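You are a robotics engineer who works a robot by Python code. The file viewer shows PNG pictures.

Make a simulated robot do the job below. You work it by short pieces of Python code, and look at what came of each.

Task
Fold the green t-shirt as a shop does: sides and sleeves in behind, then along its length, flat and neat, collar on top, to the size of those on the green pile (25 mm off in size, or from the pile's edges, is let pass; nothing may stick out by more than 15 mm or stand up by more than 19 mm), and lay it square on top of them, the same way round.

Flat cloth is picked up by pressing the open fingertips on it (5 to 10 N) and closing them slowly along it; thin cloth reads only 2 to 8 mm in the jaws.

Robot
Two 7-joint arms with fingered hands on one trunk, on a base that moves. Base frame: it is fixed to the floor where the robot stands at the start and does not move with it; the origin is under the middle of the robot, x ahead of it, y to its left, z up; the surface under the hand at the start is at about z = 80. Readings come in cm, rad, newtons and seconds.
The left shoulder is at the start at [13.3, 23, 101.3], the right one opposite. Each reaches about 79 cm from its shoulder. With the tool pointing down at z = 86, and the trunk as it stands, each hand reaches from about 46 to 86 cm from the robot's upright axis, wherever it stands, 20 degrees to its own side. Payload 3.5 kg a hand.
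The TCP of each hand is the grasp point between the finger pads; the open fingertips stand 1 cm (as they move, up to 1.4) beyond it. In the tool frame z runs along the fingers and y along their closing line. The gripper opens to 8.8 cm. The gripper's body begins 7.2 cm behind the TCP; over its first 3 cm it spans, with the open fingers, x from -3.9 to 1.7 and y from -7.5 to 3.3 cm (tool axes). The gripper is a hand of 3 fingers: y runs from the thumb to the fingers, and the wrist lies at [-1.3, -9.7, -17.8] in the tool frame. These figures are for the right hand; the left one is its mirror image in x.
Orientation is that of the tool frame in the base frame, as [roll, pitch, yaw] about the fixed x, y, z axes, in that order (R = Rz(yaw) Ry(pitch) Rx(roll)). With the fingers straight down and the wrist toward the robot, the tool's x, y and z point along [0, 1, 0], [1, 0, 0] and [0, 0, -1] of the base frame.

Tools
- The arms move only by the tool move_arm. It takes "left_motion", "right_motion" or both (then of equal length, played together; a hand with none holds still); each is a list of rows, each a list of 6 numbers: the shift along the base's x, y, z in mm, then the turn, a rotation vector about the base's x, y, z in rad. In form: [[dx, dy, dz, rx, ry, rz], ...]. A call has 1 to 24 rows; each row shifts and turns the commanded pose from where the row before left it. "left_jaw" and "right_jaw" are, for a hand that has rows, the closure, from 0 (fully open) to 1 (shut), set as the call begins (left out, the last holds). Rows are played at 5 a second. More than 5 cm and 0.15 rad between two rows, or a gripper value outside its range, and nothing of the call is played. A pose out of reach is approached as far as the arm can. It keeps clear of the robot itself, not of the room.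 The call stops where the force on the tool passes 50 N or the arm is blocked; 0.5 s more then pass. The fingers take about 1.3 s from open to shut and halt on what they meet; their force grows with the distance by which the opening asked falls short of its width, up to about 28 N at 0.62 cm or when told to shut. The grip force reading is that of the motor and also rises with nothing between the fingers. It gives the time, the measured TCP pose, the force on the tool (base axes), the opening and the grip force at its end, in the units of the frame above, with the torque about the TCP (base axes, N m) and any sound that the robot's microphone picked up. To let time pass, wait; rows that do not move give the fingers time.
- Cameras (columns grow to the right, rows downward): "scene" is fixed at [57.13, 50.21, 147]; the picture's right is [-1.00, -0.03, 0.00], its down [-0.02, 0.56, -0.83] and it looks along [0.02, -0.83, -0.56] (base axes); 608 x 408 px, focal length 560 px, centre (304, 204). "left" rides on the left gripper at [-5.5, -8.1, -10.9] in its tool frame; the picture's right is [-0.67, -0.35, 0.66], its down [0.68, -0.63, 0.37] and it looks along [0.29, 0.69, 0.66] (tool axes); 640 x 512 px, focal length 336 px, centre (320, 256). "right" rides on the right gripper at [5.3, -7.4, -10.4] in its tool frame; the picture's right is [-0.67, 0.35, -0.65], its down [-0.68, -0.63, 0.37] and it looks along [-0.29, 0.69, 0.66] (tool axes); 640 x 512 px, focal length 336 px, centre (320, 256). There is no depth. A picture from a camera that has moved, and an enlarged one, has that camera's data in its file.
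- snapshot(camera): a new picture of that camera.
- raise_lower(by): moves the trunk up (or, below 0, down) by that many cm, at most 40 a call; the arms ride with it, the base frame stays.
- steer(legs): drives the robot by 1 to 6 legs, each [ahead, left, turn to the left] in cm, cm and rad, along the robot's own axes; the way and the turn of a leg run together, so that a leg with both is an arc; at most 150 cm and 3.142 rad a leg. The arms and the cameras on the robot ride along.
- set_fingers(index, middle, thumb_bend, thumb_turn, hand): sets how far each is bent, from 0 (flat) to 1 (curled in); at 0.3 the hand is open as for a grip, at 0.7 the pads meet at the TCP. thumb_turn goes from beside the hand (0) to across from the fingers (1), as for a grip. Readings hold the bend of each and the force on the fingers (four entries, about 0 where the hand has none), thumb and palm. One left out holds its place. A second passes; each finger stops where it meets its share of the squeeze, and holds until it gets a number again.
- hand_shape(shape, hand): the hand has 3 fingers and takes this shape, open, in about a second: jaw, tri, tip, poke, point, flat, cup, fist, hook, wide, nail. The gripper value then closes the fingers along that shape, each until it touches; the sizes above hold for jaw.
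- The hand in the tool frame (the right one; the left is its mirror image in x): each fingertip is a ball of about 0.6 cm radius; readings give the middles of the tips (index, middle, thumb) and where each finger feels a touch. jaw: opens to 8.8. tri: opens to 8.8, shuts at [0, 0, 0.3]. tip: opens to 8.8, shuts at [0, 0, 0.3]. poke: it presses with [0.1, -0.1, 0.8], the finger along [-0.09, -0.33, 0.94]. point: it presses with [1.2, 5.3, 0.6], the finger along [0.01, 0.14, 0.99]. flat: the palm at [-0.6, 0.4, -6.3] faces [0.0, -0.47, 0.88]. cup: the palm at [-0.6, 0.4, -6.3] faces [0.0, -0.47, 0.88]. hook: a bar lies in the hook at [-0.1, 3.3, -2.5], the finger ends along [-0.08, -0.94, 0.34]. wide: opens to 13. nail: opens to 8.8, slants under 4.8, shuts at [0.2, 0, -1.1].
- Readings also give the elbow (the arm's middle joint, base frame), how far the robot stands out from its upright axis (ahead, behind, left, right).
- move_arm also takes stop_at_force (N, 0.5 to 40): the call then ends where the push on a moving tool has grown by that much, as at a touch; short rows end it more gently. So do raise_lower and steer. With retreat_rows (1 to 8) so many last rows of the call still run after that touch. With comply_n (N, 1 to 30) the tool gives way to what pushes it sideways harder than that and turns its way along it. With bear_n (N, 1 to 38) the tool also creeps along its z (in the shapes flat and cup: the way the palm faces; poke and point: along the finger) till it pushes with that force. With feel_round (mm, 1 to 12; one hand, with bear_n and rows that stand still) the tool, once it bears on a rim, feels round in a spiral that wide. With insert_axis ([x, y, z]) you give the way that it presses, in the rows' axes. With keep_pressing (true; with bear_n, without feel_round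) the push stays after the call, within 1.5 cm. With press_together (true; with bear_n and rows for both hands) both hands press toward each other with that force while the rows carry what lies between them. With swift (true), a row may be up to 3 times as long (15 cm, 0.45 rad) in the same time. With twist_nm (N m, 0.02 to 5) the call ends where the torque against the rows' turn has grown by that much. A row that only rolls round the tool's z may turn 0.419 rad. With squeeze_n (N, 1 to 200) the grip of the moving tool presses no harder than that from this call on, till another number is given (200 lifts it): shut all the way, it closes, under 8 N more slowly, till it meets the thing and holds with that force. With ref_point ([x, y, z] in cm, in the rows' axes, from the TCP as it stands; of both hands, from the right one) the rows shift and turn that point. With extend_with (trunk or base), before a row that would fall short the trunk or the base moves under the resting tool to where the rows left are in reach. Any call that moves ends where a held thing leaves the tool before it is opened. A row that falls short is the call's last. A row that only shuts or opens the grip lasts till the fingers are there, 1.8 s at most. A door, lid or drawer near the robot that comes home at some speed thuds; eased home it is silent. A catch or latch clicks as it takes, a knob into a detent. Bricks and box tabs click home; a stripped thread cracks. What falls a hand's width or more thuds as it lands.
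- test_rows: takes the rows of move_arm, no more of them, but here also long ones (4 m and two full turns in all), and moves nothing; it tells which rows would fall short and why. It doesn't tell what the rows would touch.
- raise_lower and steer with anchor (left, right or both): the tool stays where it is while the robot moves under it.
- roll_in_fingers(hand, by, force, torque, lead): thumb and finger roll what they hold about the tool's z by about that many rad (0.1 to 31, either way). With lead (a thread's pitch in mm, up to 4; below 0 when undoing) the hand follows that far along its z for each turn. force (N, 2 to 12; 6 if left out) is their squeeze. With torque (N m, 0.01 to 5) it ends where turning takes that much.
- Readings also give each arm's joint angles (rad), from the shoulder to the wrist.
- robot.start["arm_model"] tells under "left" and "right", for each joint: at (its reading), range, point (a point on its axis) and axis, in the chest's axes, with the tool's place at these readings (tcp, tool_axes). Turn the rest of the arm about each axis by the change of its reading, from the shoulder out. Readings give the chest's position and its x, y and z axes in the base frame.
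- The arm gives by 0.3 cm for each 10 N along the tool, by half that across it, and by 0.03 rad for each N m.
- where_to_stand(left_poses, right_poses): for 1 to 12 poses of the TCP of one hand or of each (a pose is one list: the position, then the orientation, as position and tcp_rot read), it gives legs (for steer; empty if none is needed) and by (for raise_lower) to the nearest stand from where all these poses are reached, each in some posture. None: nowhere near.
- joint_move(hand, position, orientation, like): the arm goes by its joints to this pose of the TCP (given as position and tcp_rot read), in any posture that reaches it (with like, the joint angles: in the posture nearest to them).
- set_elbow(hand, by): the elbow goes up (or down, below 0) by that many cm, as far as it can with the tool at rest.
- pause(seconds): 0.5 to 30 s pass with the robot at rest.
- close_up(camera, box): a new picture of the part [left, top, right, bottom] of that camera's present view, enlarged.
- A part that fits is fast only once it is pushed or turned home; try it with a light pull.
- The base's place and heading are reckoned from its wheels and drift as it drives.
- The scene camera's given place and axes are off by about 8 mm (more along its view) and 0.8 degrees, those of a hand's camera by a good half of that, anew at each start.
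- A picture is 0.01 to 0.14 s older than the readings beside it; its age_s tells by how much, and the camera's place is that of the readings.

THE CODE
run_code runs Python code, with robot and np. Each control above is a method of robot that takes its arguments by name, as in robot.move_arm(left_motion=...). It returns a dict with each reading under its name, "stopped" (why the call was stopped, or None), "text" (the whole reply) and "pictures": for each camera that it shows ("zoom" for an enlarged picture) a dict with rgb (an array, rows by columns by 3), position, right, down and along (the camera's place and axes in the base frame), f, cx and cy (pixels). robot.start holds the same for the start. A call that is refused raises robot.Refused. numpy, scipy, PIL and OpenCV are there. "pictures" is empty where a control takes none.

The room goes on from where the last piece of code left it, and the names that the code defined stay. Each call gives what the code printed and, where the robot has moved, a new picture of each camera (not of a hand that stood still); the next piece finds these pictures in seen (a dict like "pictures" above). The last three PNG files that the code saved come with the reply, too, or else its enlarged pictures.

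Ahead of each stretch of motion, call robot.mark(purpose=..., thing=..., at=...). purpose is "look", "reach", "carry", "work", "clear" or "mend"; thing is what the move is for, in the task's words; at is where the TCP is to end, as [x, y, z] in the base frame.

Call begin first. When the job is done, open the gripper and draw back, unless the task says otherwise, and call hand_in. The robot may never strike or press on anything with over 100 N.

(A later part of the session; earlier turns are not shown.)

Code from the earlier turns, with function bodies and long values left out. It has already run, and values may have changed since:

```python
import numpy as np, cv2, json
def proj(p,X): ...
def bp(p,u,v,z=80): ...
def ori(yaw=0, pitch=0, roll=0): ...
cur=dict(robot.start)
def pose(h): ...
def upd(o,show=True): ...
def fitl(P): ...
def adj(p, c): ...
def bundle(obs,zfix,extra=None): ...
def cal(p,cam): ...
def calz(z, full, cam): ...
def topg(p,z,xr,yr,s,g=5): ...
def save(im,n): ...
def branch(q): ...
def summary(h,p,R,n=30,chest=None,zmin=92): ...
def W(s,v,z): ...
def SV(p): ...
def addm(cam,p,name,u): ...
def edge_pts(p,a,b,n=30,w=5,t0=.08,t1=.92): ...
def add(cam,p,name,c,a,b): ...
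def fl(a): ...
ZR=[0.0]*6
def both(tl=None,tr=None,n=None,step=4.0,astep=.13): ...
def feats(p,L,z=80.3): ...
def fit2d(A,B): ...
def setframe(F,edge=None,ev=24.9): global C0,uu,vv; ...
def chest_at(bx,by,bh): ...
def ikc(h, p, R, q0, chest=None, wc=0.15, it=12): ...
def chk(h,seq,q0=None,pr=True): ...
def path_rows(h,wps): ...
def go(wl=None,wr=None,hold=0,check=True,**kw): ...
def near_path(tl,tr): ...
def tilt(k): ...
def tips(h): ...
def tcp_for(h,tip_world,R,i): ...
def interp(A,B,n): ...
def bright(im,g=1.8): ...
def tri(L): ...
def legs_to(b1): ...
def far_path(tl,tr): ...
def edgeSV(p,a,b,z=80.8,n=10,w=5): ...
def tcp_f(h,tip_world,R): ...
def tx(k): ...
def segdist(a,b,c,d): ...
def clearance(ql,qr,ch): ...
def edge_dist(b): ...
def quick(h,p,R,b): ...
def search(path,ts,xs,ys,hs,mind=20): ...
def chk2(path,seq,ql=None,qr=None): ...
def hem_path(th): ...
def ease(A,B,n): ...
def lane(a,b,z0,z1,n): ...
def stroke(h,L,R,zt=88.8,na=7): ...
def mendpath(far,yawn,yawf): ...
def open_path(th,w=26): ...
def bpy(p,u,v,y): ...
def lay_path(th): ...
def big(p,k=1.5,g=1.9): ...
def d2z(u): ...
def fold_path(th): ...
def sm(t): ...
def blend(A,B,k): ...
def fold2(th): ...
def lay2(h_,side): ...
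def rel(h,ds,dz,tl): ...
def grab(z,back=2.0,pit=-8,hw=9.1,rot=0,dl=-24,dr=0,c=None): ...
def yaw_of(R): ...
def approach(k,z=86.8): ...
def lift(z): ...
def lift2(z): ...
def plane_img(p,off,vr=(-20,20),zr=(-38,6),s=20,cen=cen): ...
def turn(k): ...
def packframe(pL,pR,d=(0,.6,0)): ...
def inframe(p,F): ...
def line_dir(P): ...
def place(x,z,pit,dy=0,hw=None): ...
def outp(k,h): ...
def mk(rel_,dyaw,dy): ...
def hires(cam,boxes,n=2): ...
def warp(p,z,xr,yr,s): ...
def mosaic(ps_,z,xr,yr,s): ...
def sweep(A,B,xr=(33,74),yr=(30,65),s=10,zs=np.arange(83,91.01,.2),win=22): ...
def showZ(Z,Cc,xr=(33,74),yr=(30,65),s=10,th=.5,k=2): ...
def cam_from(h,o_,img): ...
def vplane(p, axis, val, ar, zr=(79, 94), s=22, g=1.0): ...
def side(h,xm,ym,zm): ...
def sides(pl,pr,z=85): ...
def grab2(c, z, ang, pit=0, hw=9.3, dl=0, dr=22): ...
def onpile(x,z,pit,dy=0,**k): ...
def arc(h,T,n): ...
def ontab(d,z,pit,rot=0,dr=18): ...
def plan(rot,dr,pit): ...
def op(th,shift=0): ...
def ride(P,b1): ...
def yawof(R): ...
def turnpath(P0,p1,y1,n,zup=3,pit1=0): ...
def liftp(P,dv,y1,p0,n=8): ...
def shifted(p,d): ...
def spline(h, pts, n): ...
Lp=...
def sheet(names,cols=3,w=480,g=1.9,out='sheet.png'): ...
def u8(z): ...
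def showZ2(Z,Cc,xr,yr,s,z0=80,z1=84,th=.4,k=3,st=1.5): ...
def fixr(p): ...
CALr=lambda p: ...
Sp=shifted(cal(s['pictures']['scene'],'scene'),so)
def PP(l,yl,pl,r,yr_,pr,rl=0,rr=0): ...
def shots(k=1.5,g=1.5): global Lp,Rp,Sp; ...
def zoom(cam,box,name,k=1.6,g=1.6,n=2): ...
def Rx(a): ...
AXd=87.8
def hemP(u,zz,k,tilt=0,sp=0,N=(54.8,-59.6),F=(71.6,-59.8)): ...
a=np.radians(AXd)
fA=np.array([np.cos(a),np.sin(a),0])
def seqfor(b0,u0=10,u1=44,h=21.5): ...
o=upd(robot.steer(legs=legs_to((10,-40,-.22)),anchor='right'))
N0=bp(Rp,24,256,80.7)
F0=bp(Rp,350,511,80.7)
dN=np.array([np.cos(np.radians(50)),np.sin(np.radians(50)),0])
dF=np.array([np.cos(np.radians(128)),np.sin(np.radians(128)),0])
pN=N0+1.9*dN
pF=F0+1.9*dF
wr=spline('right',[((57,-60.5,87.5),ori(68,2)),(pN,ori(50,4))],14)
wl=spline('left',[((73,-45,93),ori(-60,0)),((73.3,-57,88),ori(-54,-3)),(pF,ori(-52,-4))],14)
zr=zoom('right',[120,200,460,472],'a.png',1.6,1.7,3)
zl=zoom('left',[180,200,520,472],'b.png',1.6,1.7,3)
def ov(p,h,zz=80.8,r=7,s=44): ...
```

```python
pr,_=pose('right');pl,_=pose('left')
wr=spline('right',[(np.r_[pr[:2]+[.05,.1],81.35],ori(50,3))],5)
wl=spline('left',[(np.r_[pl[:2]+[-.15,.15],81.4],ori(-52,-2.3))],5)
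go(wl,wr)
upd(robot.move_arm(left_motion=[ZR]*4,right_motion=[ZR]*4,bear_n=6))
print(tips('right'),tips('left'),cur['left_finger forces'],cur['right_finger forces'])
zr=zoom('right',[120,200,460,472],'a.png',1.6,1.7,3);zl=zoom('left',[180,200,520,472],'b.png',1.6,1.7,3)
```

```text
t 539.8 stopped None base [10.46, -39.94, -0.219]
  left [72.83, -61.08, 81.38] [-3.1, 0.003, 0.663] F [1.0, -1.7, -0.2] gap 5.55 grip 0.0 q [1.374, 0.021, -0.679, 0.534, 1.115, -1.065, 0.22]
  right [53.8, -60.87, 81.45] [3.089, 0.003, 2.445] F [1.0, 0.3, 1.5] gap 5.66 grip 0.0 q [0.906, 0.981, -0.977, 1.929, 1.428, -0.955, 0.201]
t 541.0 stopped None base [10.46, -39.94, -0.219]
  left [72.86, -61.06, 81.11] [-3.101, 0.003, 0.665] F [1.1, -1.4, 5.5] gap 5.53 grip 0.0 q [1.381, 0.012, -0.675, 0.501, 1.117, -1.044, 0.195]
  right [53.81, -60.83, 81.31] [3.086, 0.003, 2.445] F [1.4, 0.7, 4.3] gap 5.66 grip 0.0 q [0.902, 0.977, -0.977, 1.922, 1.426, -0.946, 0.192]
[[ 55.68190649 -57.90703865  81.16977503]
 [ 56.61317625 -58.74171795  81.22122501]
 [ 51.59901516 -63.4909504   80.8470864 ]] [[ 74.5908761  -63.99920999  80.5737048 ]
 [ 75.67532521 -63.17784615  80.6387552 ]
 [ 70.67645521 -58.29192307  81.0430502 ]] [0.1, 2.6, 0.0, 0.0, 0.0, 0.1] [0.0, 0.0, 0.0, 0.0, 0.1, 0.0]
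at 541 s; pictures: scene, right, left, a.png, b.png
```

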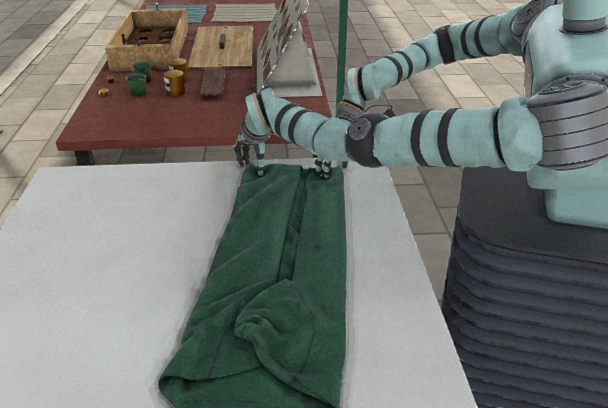

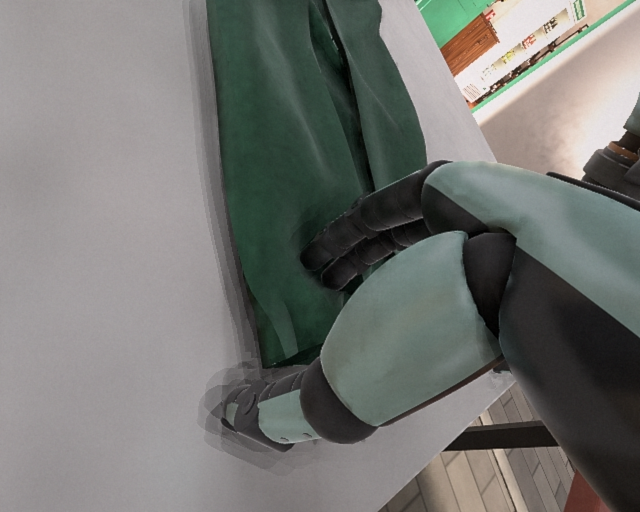

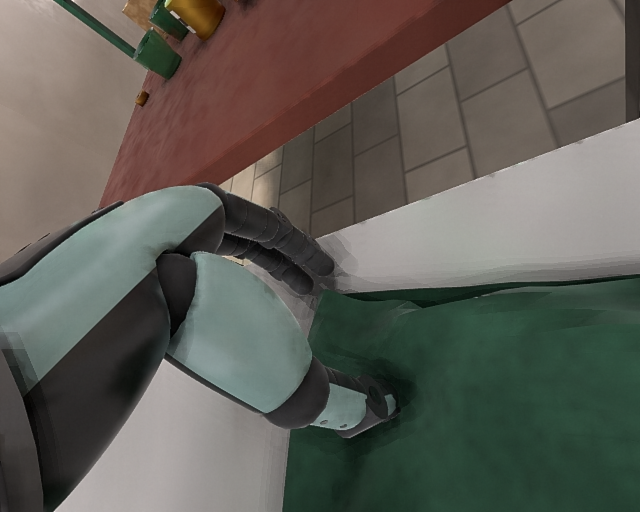

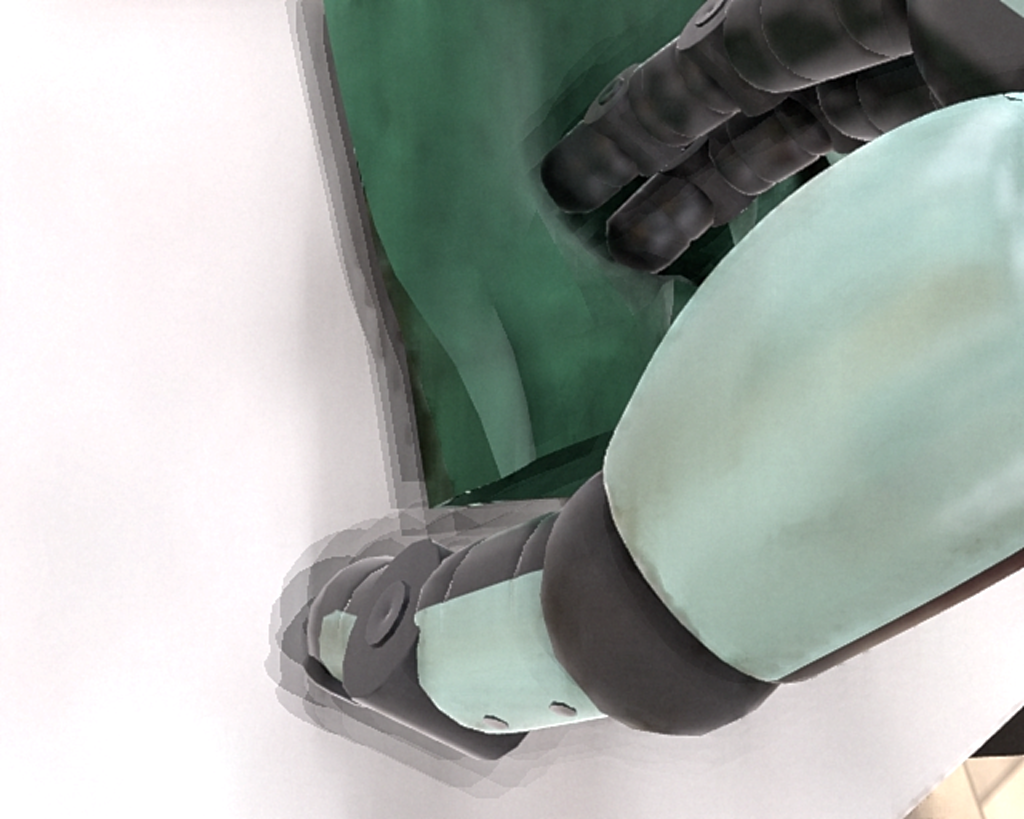

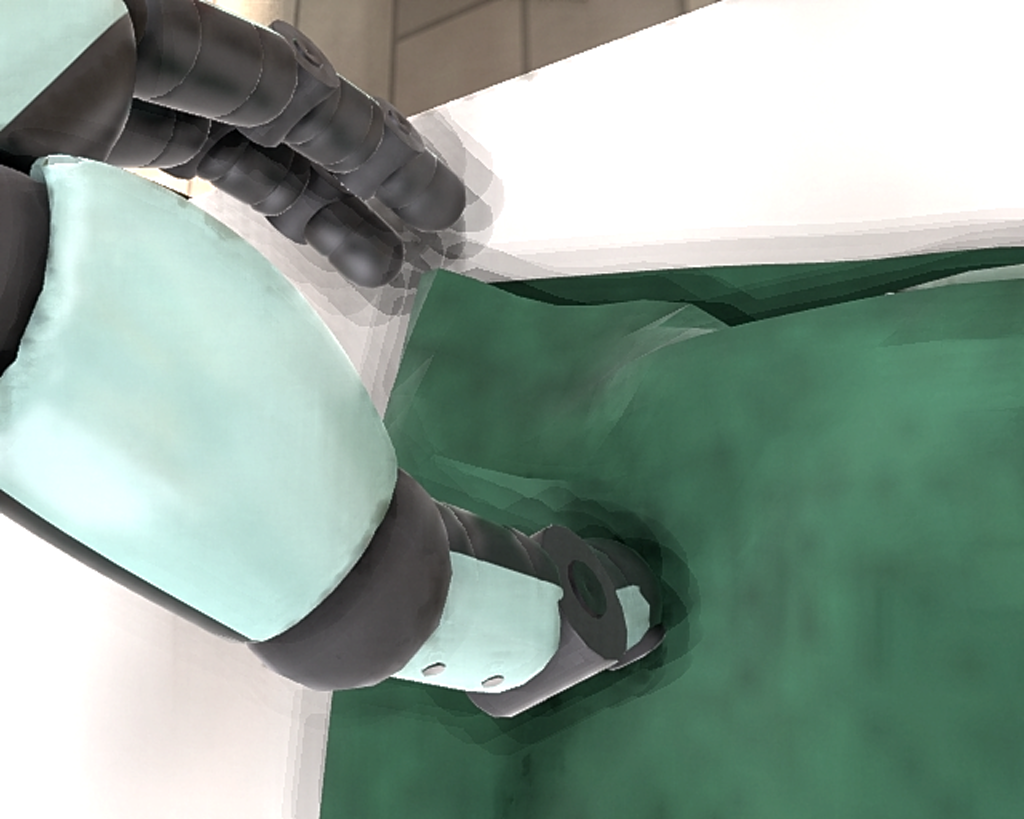

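```python
pr,Rr=pose('right');pl,Rl=pose('left')
wr=interp((pr,Rr),(pr+2.1*dN,ori(50,7)),10);wl=interp((pl,Rl),(pl+2.1*dF,ori(-52,-5)),10)
go(wl,wr,left_jaw=1,right_jaw=1,squeeze_n=7.5,bear_n=6,hold=2)
print(cur['right_fingertips'],cur['left_fingertips'])
zr=zoom('right',[120,200,460,472],'a.png',1.6,1.8,3);zl=zoom('left',[180,200,520,472],'b.png',1.6,1.8,3)
```

```text
t 543.9 stopped None base [10.46, -39.94, -0.219]
  left [71.48, -59.39, 81.21] [-3.054, 0.002, 0.66] F [-0.4, -2.9, 8.0] gap 0.0 grip 7.7 q [1.302, 0.08, -0.688, 0.712, 1.112, -1.201, 0.33]
  right [55.05, -59.17, 81.3] [3.021, 0.002, 2.441] F [0.2, 0.2, 5.1] gap 0.19 grip 7.2 q [0.89, 0.929, -0.965, 1.888, 1.389, -0.89, 0.169]
[[0.57, 0.35, 0.39], [-1.01, 1.04, 0.21], [0.04, -0.98, 0.31]] [[-0.51, 0.29, 0.41], [1.09, 0.17, 0.4], [-0.03, -1.27, 0.27]]
at 544 s; pictures: scene, right, left, a.png, b.png
```

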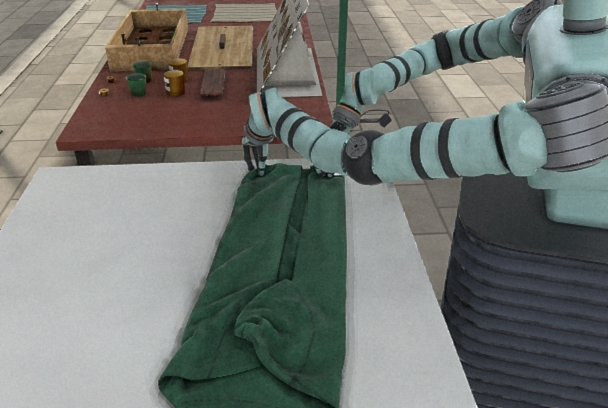

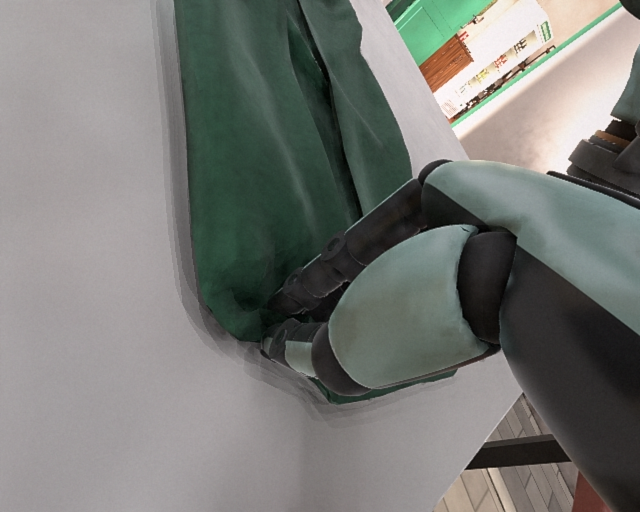

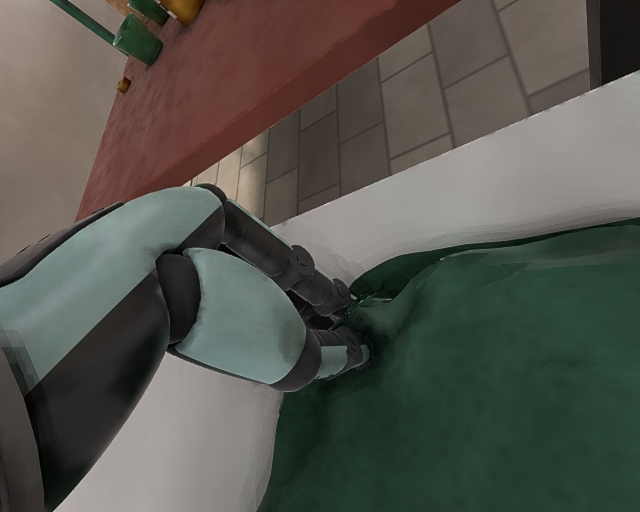

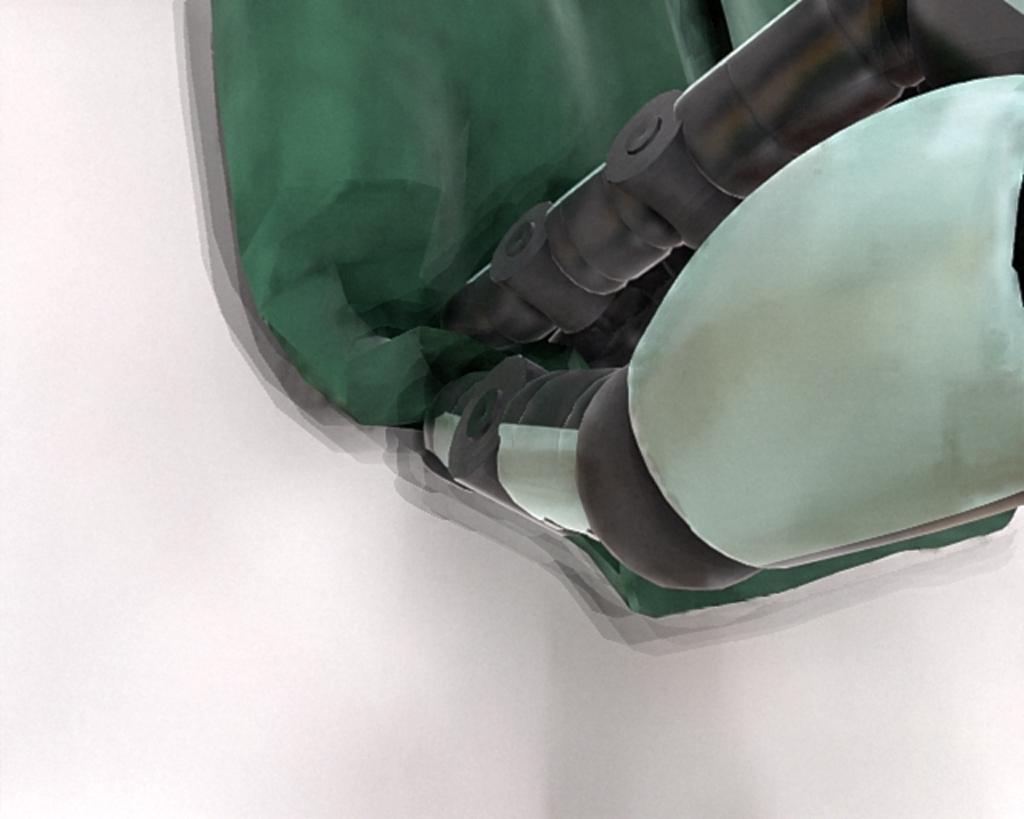

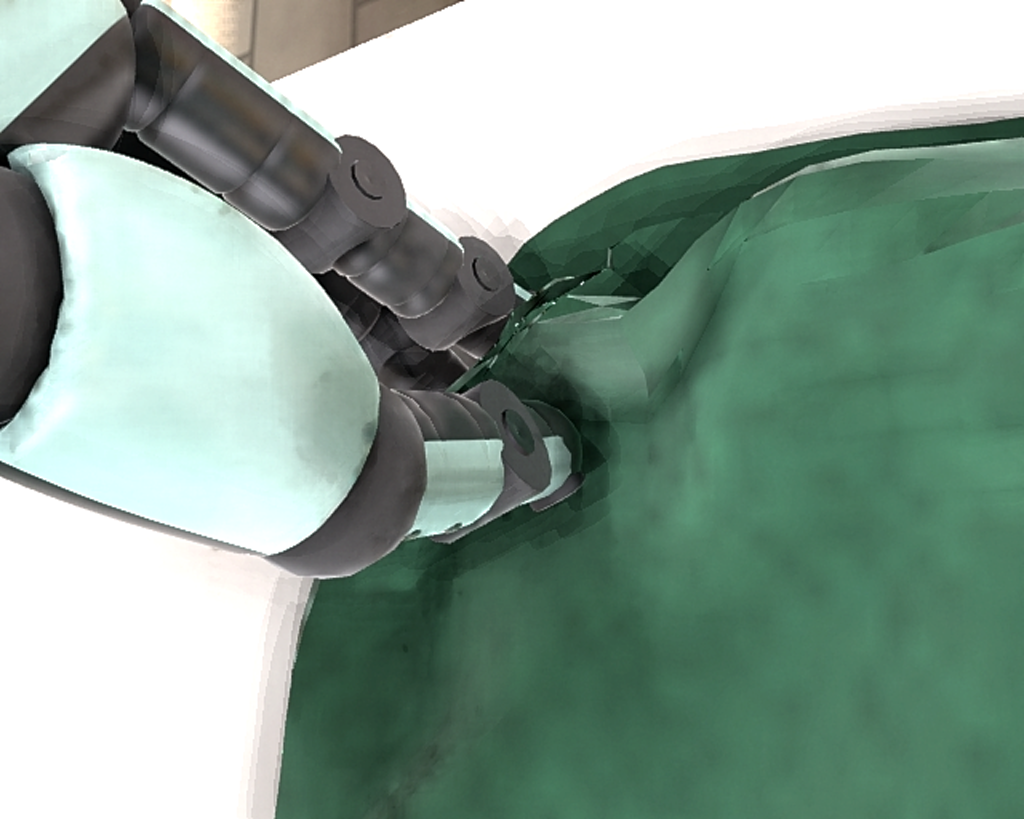

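```python
N1=pose('right')[0][:2].copy();F1=pose('left')[0][:2].copy()
def hp(u,zz,k,tilt=0,sp=0,dx=0):
    P=hemP(u,zz,k,tilt,sp,N=N1+[dx,0],F=F1+[dx,0]);return P
robot.mark(purpose='work',thing='green t-shirt (fold along its length, hem to shoulders)',at=[57.3,0,83])
pr,Rr=pose('right');pl,Rl=pose('left')
K=[hp(.2,83.3,.1,0,.1),hp(.8,86.3,.4,0,.3),hp(1.6,89.5,.65,0,.45)]
go([(pl,Rl)]*2+spline('left',[k['left'] for k in K],8),[(pr,Rr)]*2+spline('right',[k['right'] for k in K],8),left_jaw=1,right_jaw=1,squeeze_n=16)
print(cur['right_fingertips'],cur['left_fingertips'])
shots();save(big(Rp,1.5,1.6),'a.png');save(big(Lp,1.5,1.6),'b.png');z=zoom('scene',[210,120,390,240],'c.png',2,1.7,3)
```

```text
t 547.5 stopped None base [10.46, -39.94, -0.219]
  left [72.12, -57.67, 89.02] [3.136, -0.003, 0.222] F [-0.4, -1.9, -1.6] gap 0.0 grip 16.3 q [1.337, 0.199, -0.553, 0.836, 1.482, -1.405, -0.14]
  right [54.74, -57.57, 89.21] [-3.14, -0.005, 2.874] F [0.9, 1.3, -1.8] gap 0.1 grip 15.7 q [1.173, 0.916, -0.984, 1.812, 1.979, -1.246, -0.176]
[[0.47, 0.31, 0.21], [-0.96, 0.7, 0.16], [0.0, -0.89, 0.23]] [[-0.59, 0.17, 0.27], [1.06, 0.12, 0.43], [-0.03, -1.27, 0.27]]
at 548 s; pictures: scene, right, left, a.png, b.png, c.png
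```

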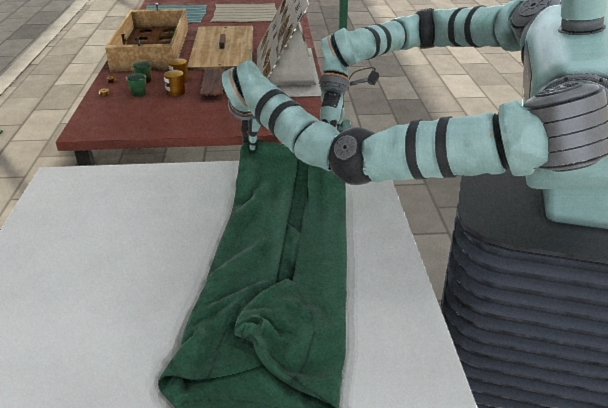

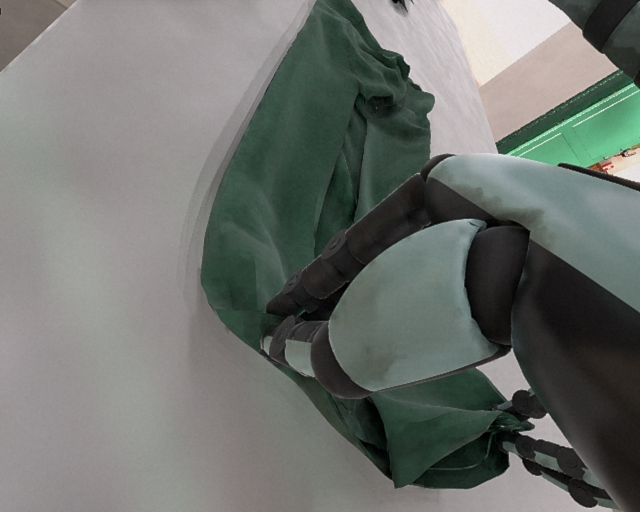

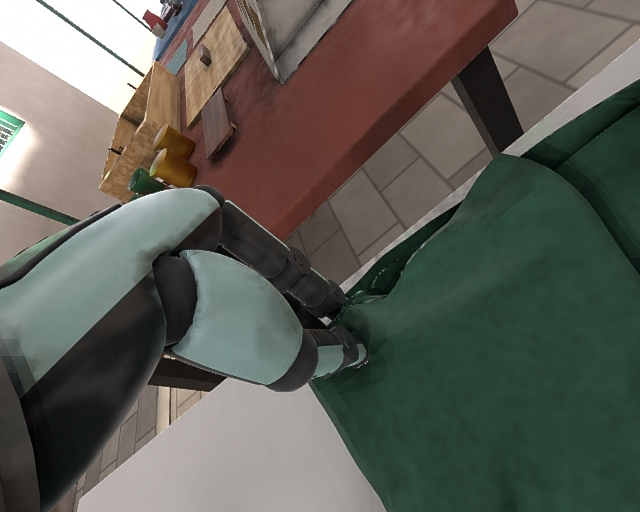

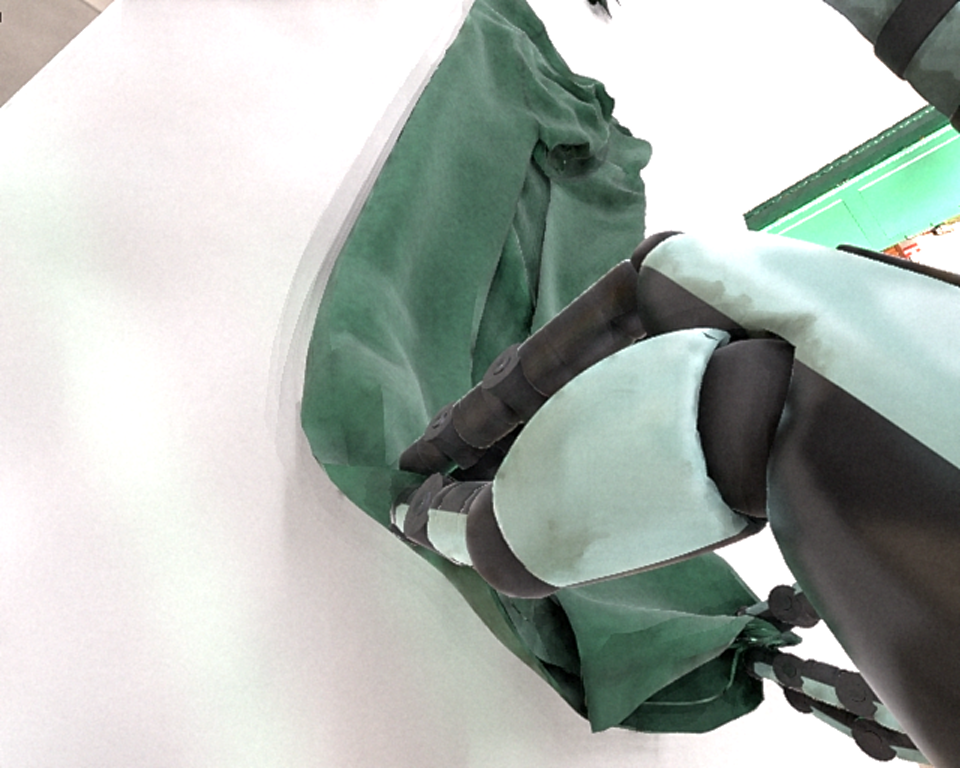

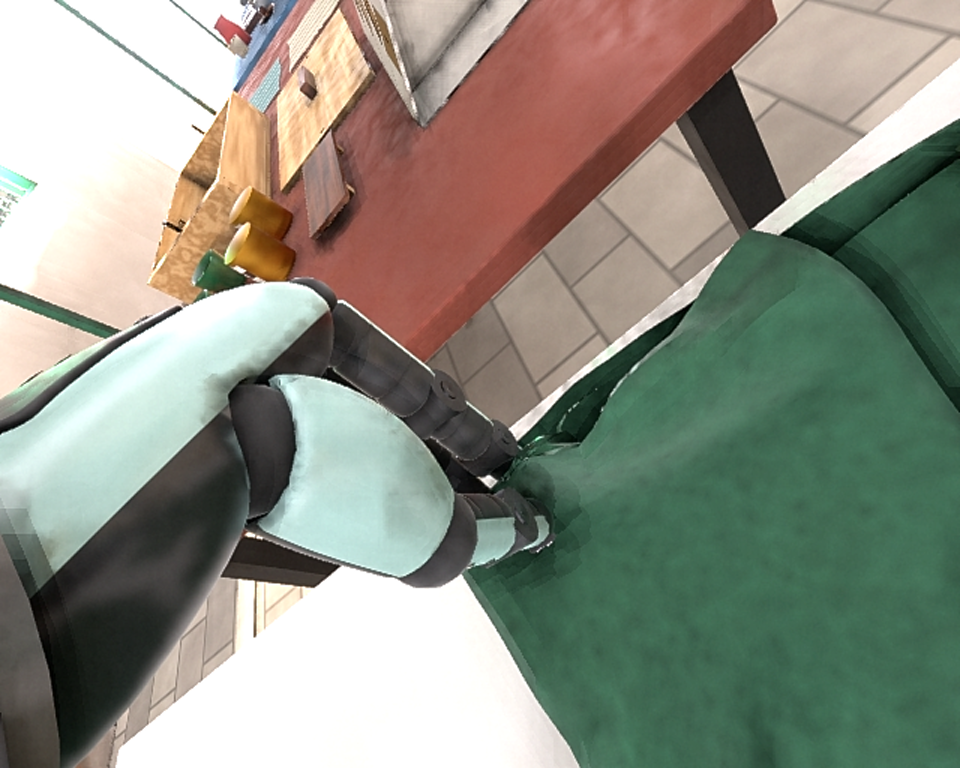

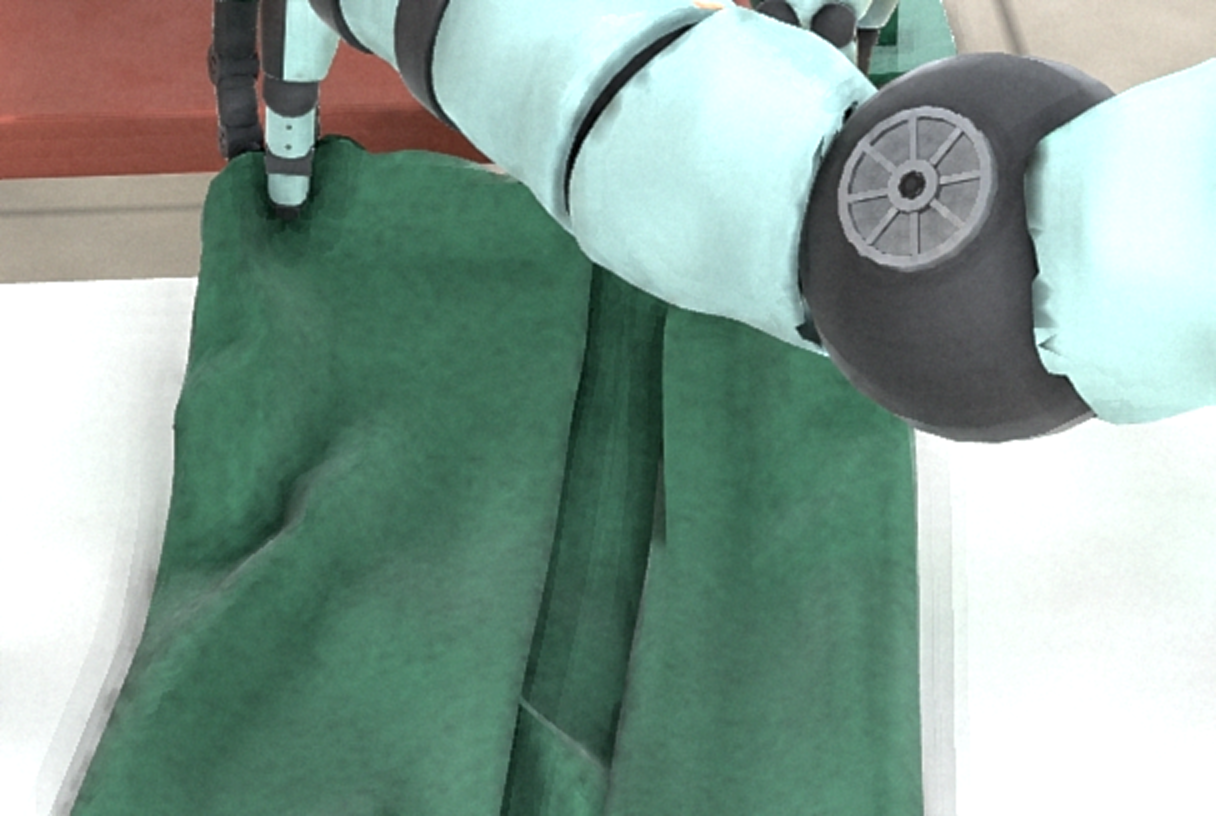

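```python
K=[hp(3.8,93,.9,0,.55),hp(7.3,96.6,1,0,.6),hp(11.5,99.6,1,0,.6)]
go(spline('left',[k['left'] for k in K],8),spline('right',[k['right'] for k in K],8))
b=cur['robot x, y, heading'];b1=(b[0]+34*fA[0],b[1]+34*fA[1],b[2]);print(b1,edge_dist(b1))
shots();save(big(Sp,2,1.5),'a.png')
```

```text
t 550.4 stopped None base [10.46, -39.94, -0.219]
  left [72.47, -47.92, 99.64] [-3.142, 0.002, -0.035] F [1.0, -2.3, -0.1] gap 0.0 grip 16.0 q [1.381, 0.433, -0.421, 1.025, 1.911, -1.89, -0.143]
  right [54.92, -47.6, 99.63] [-3.141, -0.002, 3.1] F [1.6, 0.5, -2.8] gap 0.1 grip 15.8 q [1.497, 0.712, -1.007, 1.709, 2.21, -1.422, -0.093]
(np.float64(11.765185508975684), np.float64(-5.965060842038881), -0.219) 23.8875416852992
at 551 s; pictures: scene, right, left, a.png
```

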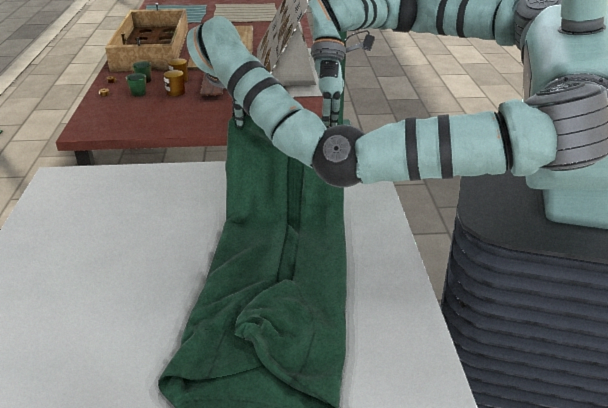

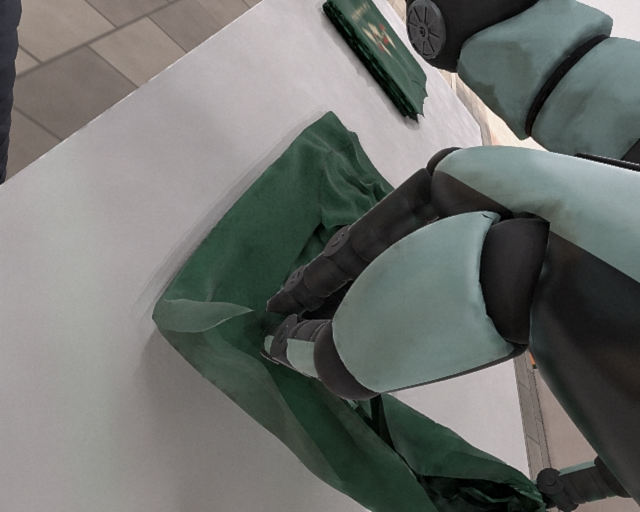

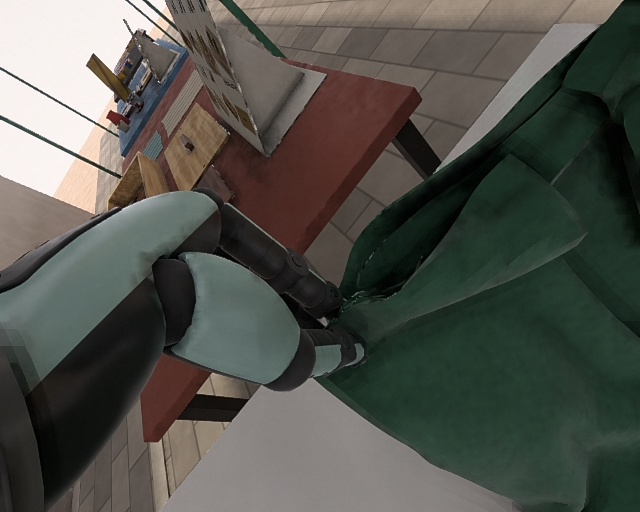

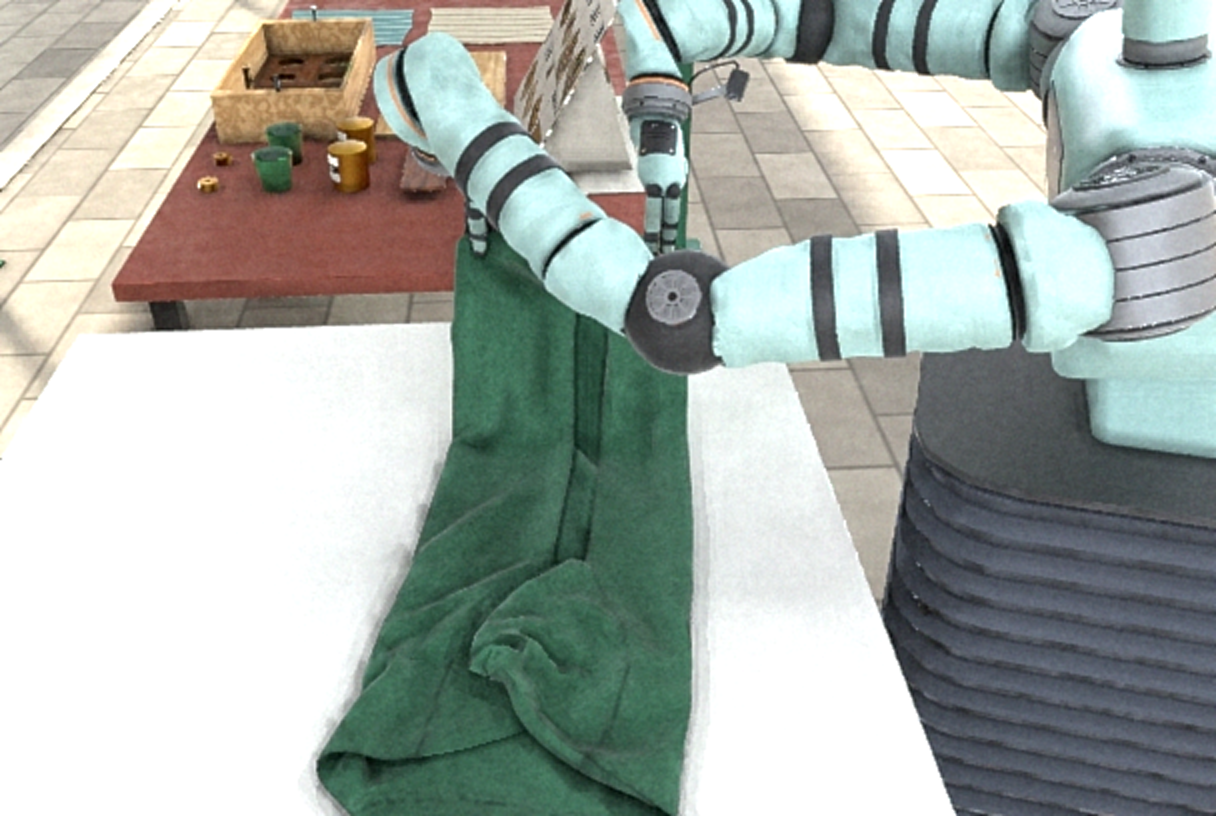

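```python
b1=(11.3,-6.0,-.219)
o=upd(robot.steer(legs=legs_to(b1)))
shots();save(big(Sp,2,1.5),'a.png');save(big(Rp,1.5,1.6),'b.png');save(big(Lp,1.5,1.6),'c.png')
print(cur['right_fingertips'],cur['left_fingertips'])
```

```text
t 553.4 stopped None base [11.44, -4.81, -0.216]
  left [73.38, -12.44, 99.67] [-3.142, 0.0, -0.03] F [0.4, -3.6, -0.6] gap 0.0 grip 15.8 q [1.382, 0.433, -0.421, 1.019, 1.911, -1.888, -0.145]
  right [55.78, -12.19, 99.64] [-3.14, 0.0, 3.105] F [1.2, 1.1, -2.0] gap 0.08 grip 15.9 q [1.497, 0.712, -1.007, 1.709, 2.21, -1.422, -0.093]
[[0.47, 0.31, 0.21], [-0.96, 0.7, 0.16], [0.0, -0.89, 0.23]] [[-0.59, 0.17, 0.27], [1.06, 0.12, 0.43], [-0.08, -1.24, 0.35]]
at 554 s; pictures: scene, right, left, a.png, b.png, c.png
```

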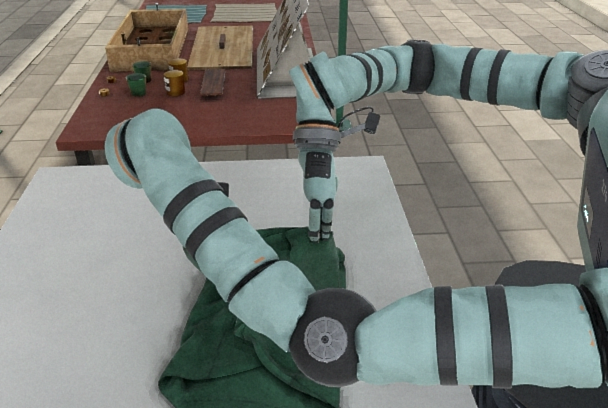

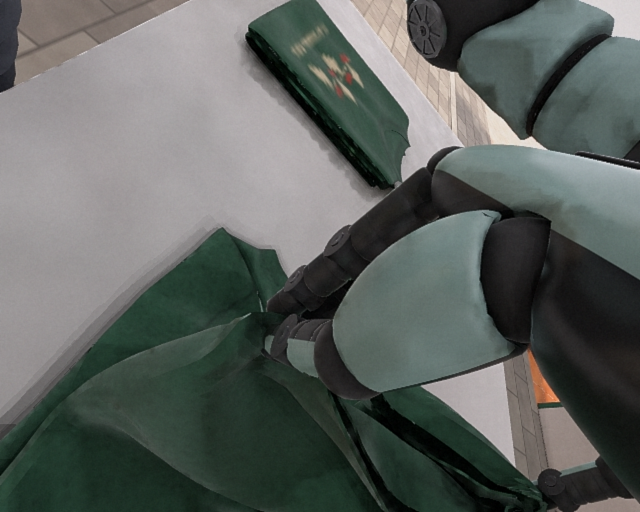

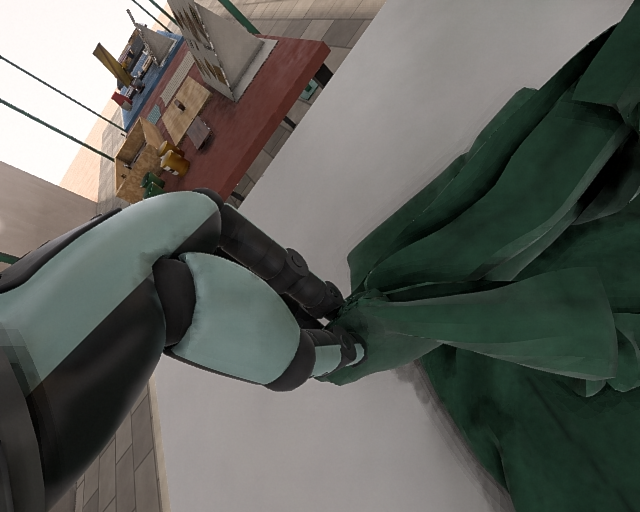

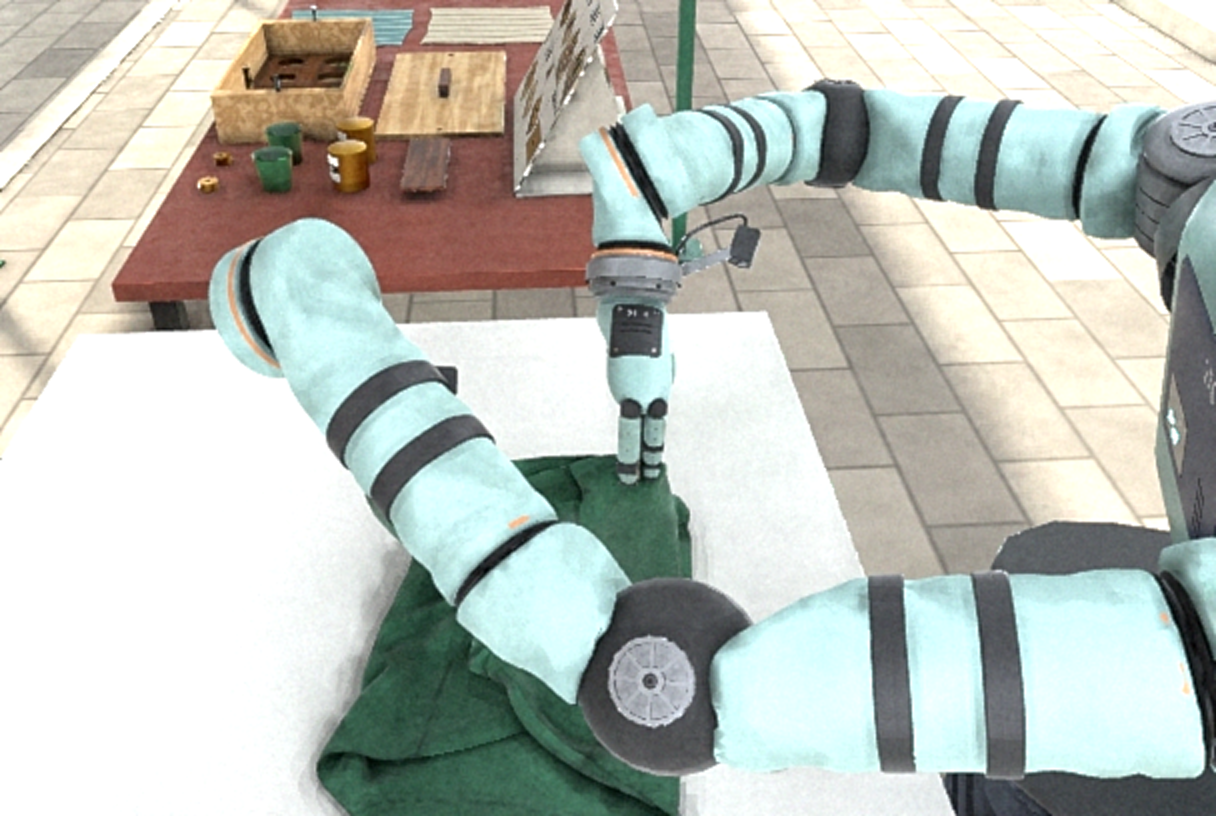

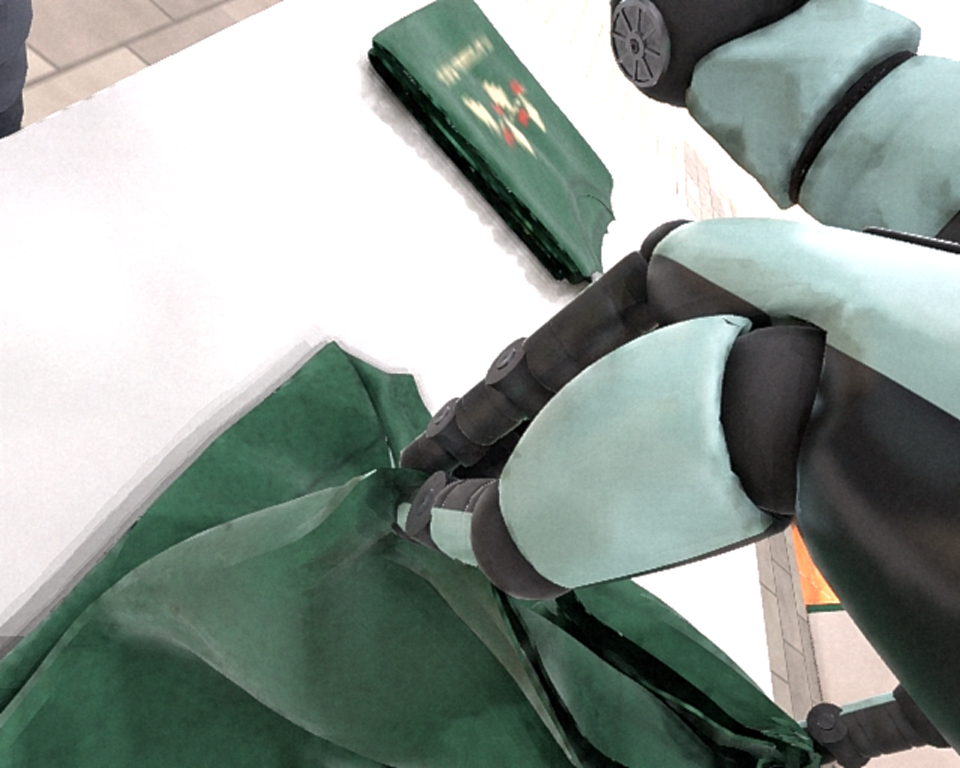

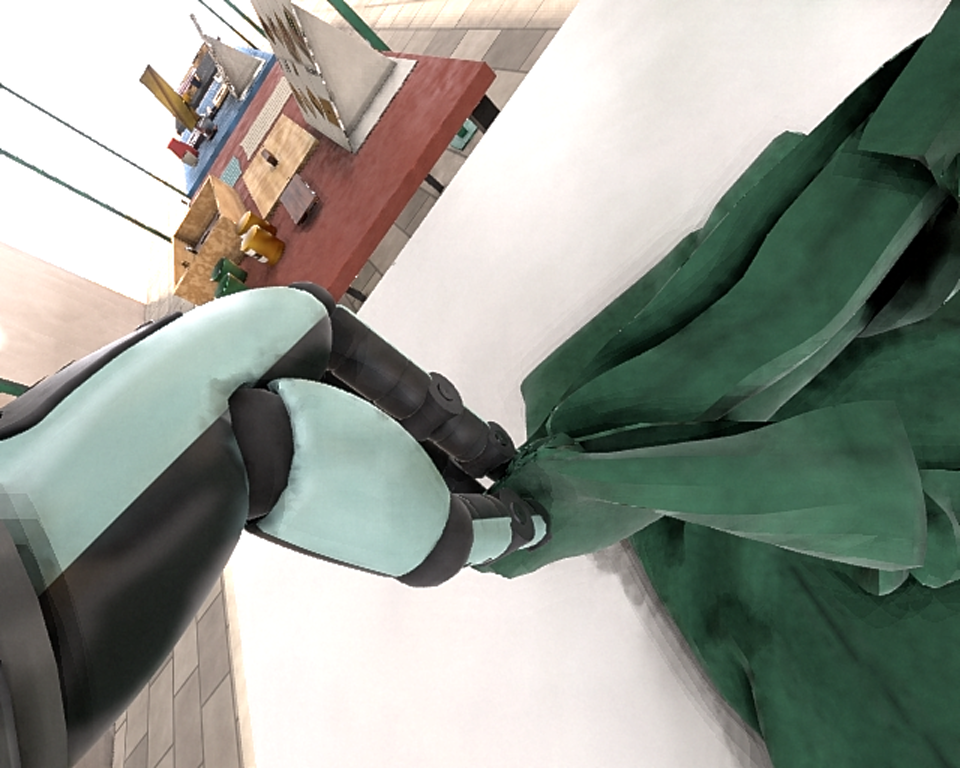

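```python
print('near shoulder',bp(Rp,221,227,81.2).round(1),'collar',bp(Rp,275,249,80.7).round(1),'near edge',[bp(Rp,*c,80.9).round(1) for c in [(140,290),(80,360),(20,420)]])
z=zoom('scene',[280,190,370,250],'a.png',2,1.8,3)
for t in tips('right'): print(t.round(2),proj(z,t[None])[0]*2)
z2=zoom('scene',[150,215,370,408],'b.png',2,1.8,3)
zl=zoom('left',[320,100,640,420],'c.png',1.6,1.9,3)
```

```text
near shoulder [52.8  2.9 81.2] collar [58.9  6.1 80.7] near edge [array([51.4, -7. , 80.9]), array([ 51.7, -13.3,  80.9]), array([ 51.5, -17.5,  80.9])]
[ 55.32 -11.86  99.43] [[580.4493471  630.53116513]]
[ 56.76 -11.53  99.48] [[439.6853574  644.10200591]]
[ 55.75 -13.08  99.41] [[540.47070022 559.77378083]]
at 554 s; pictures: a.png, b.png, c.png
```

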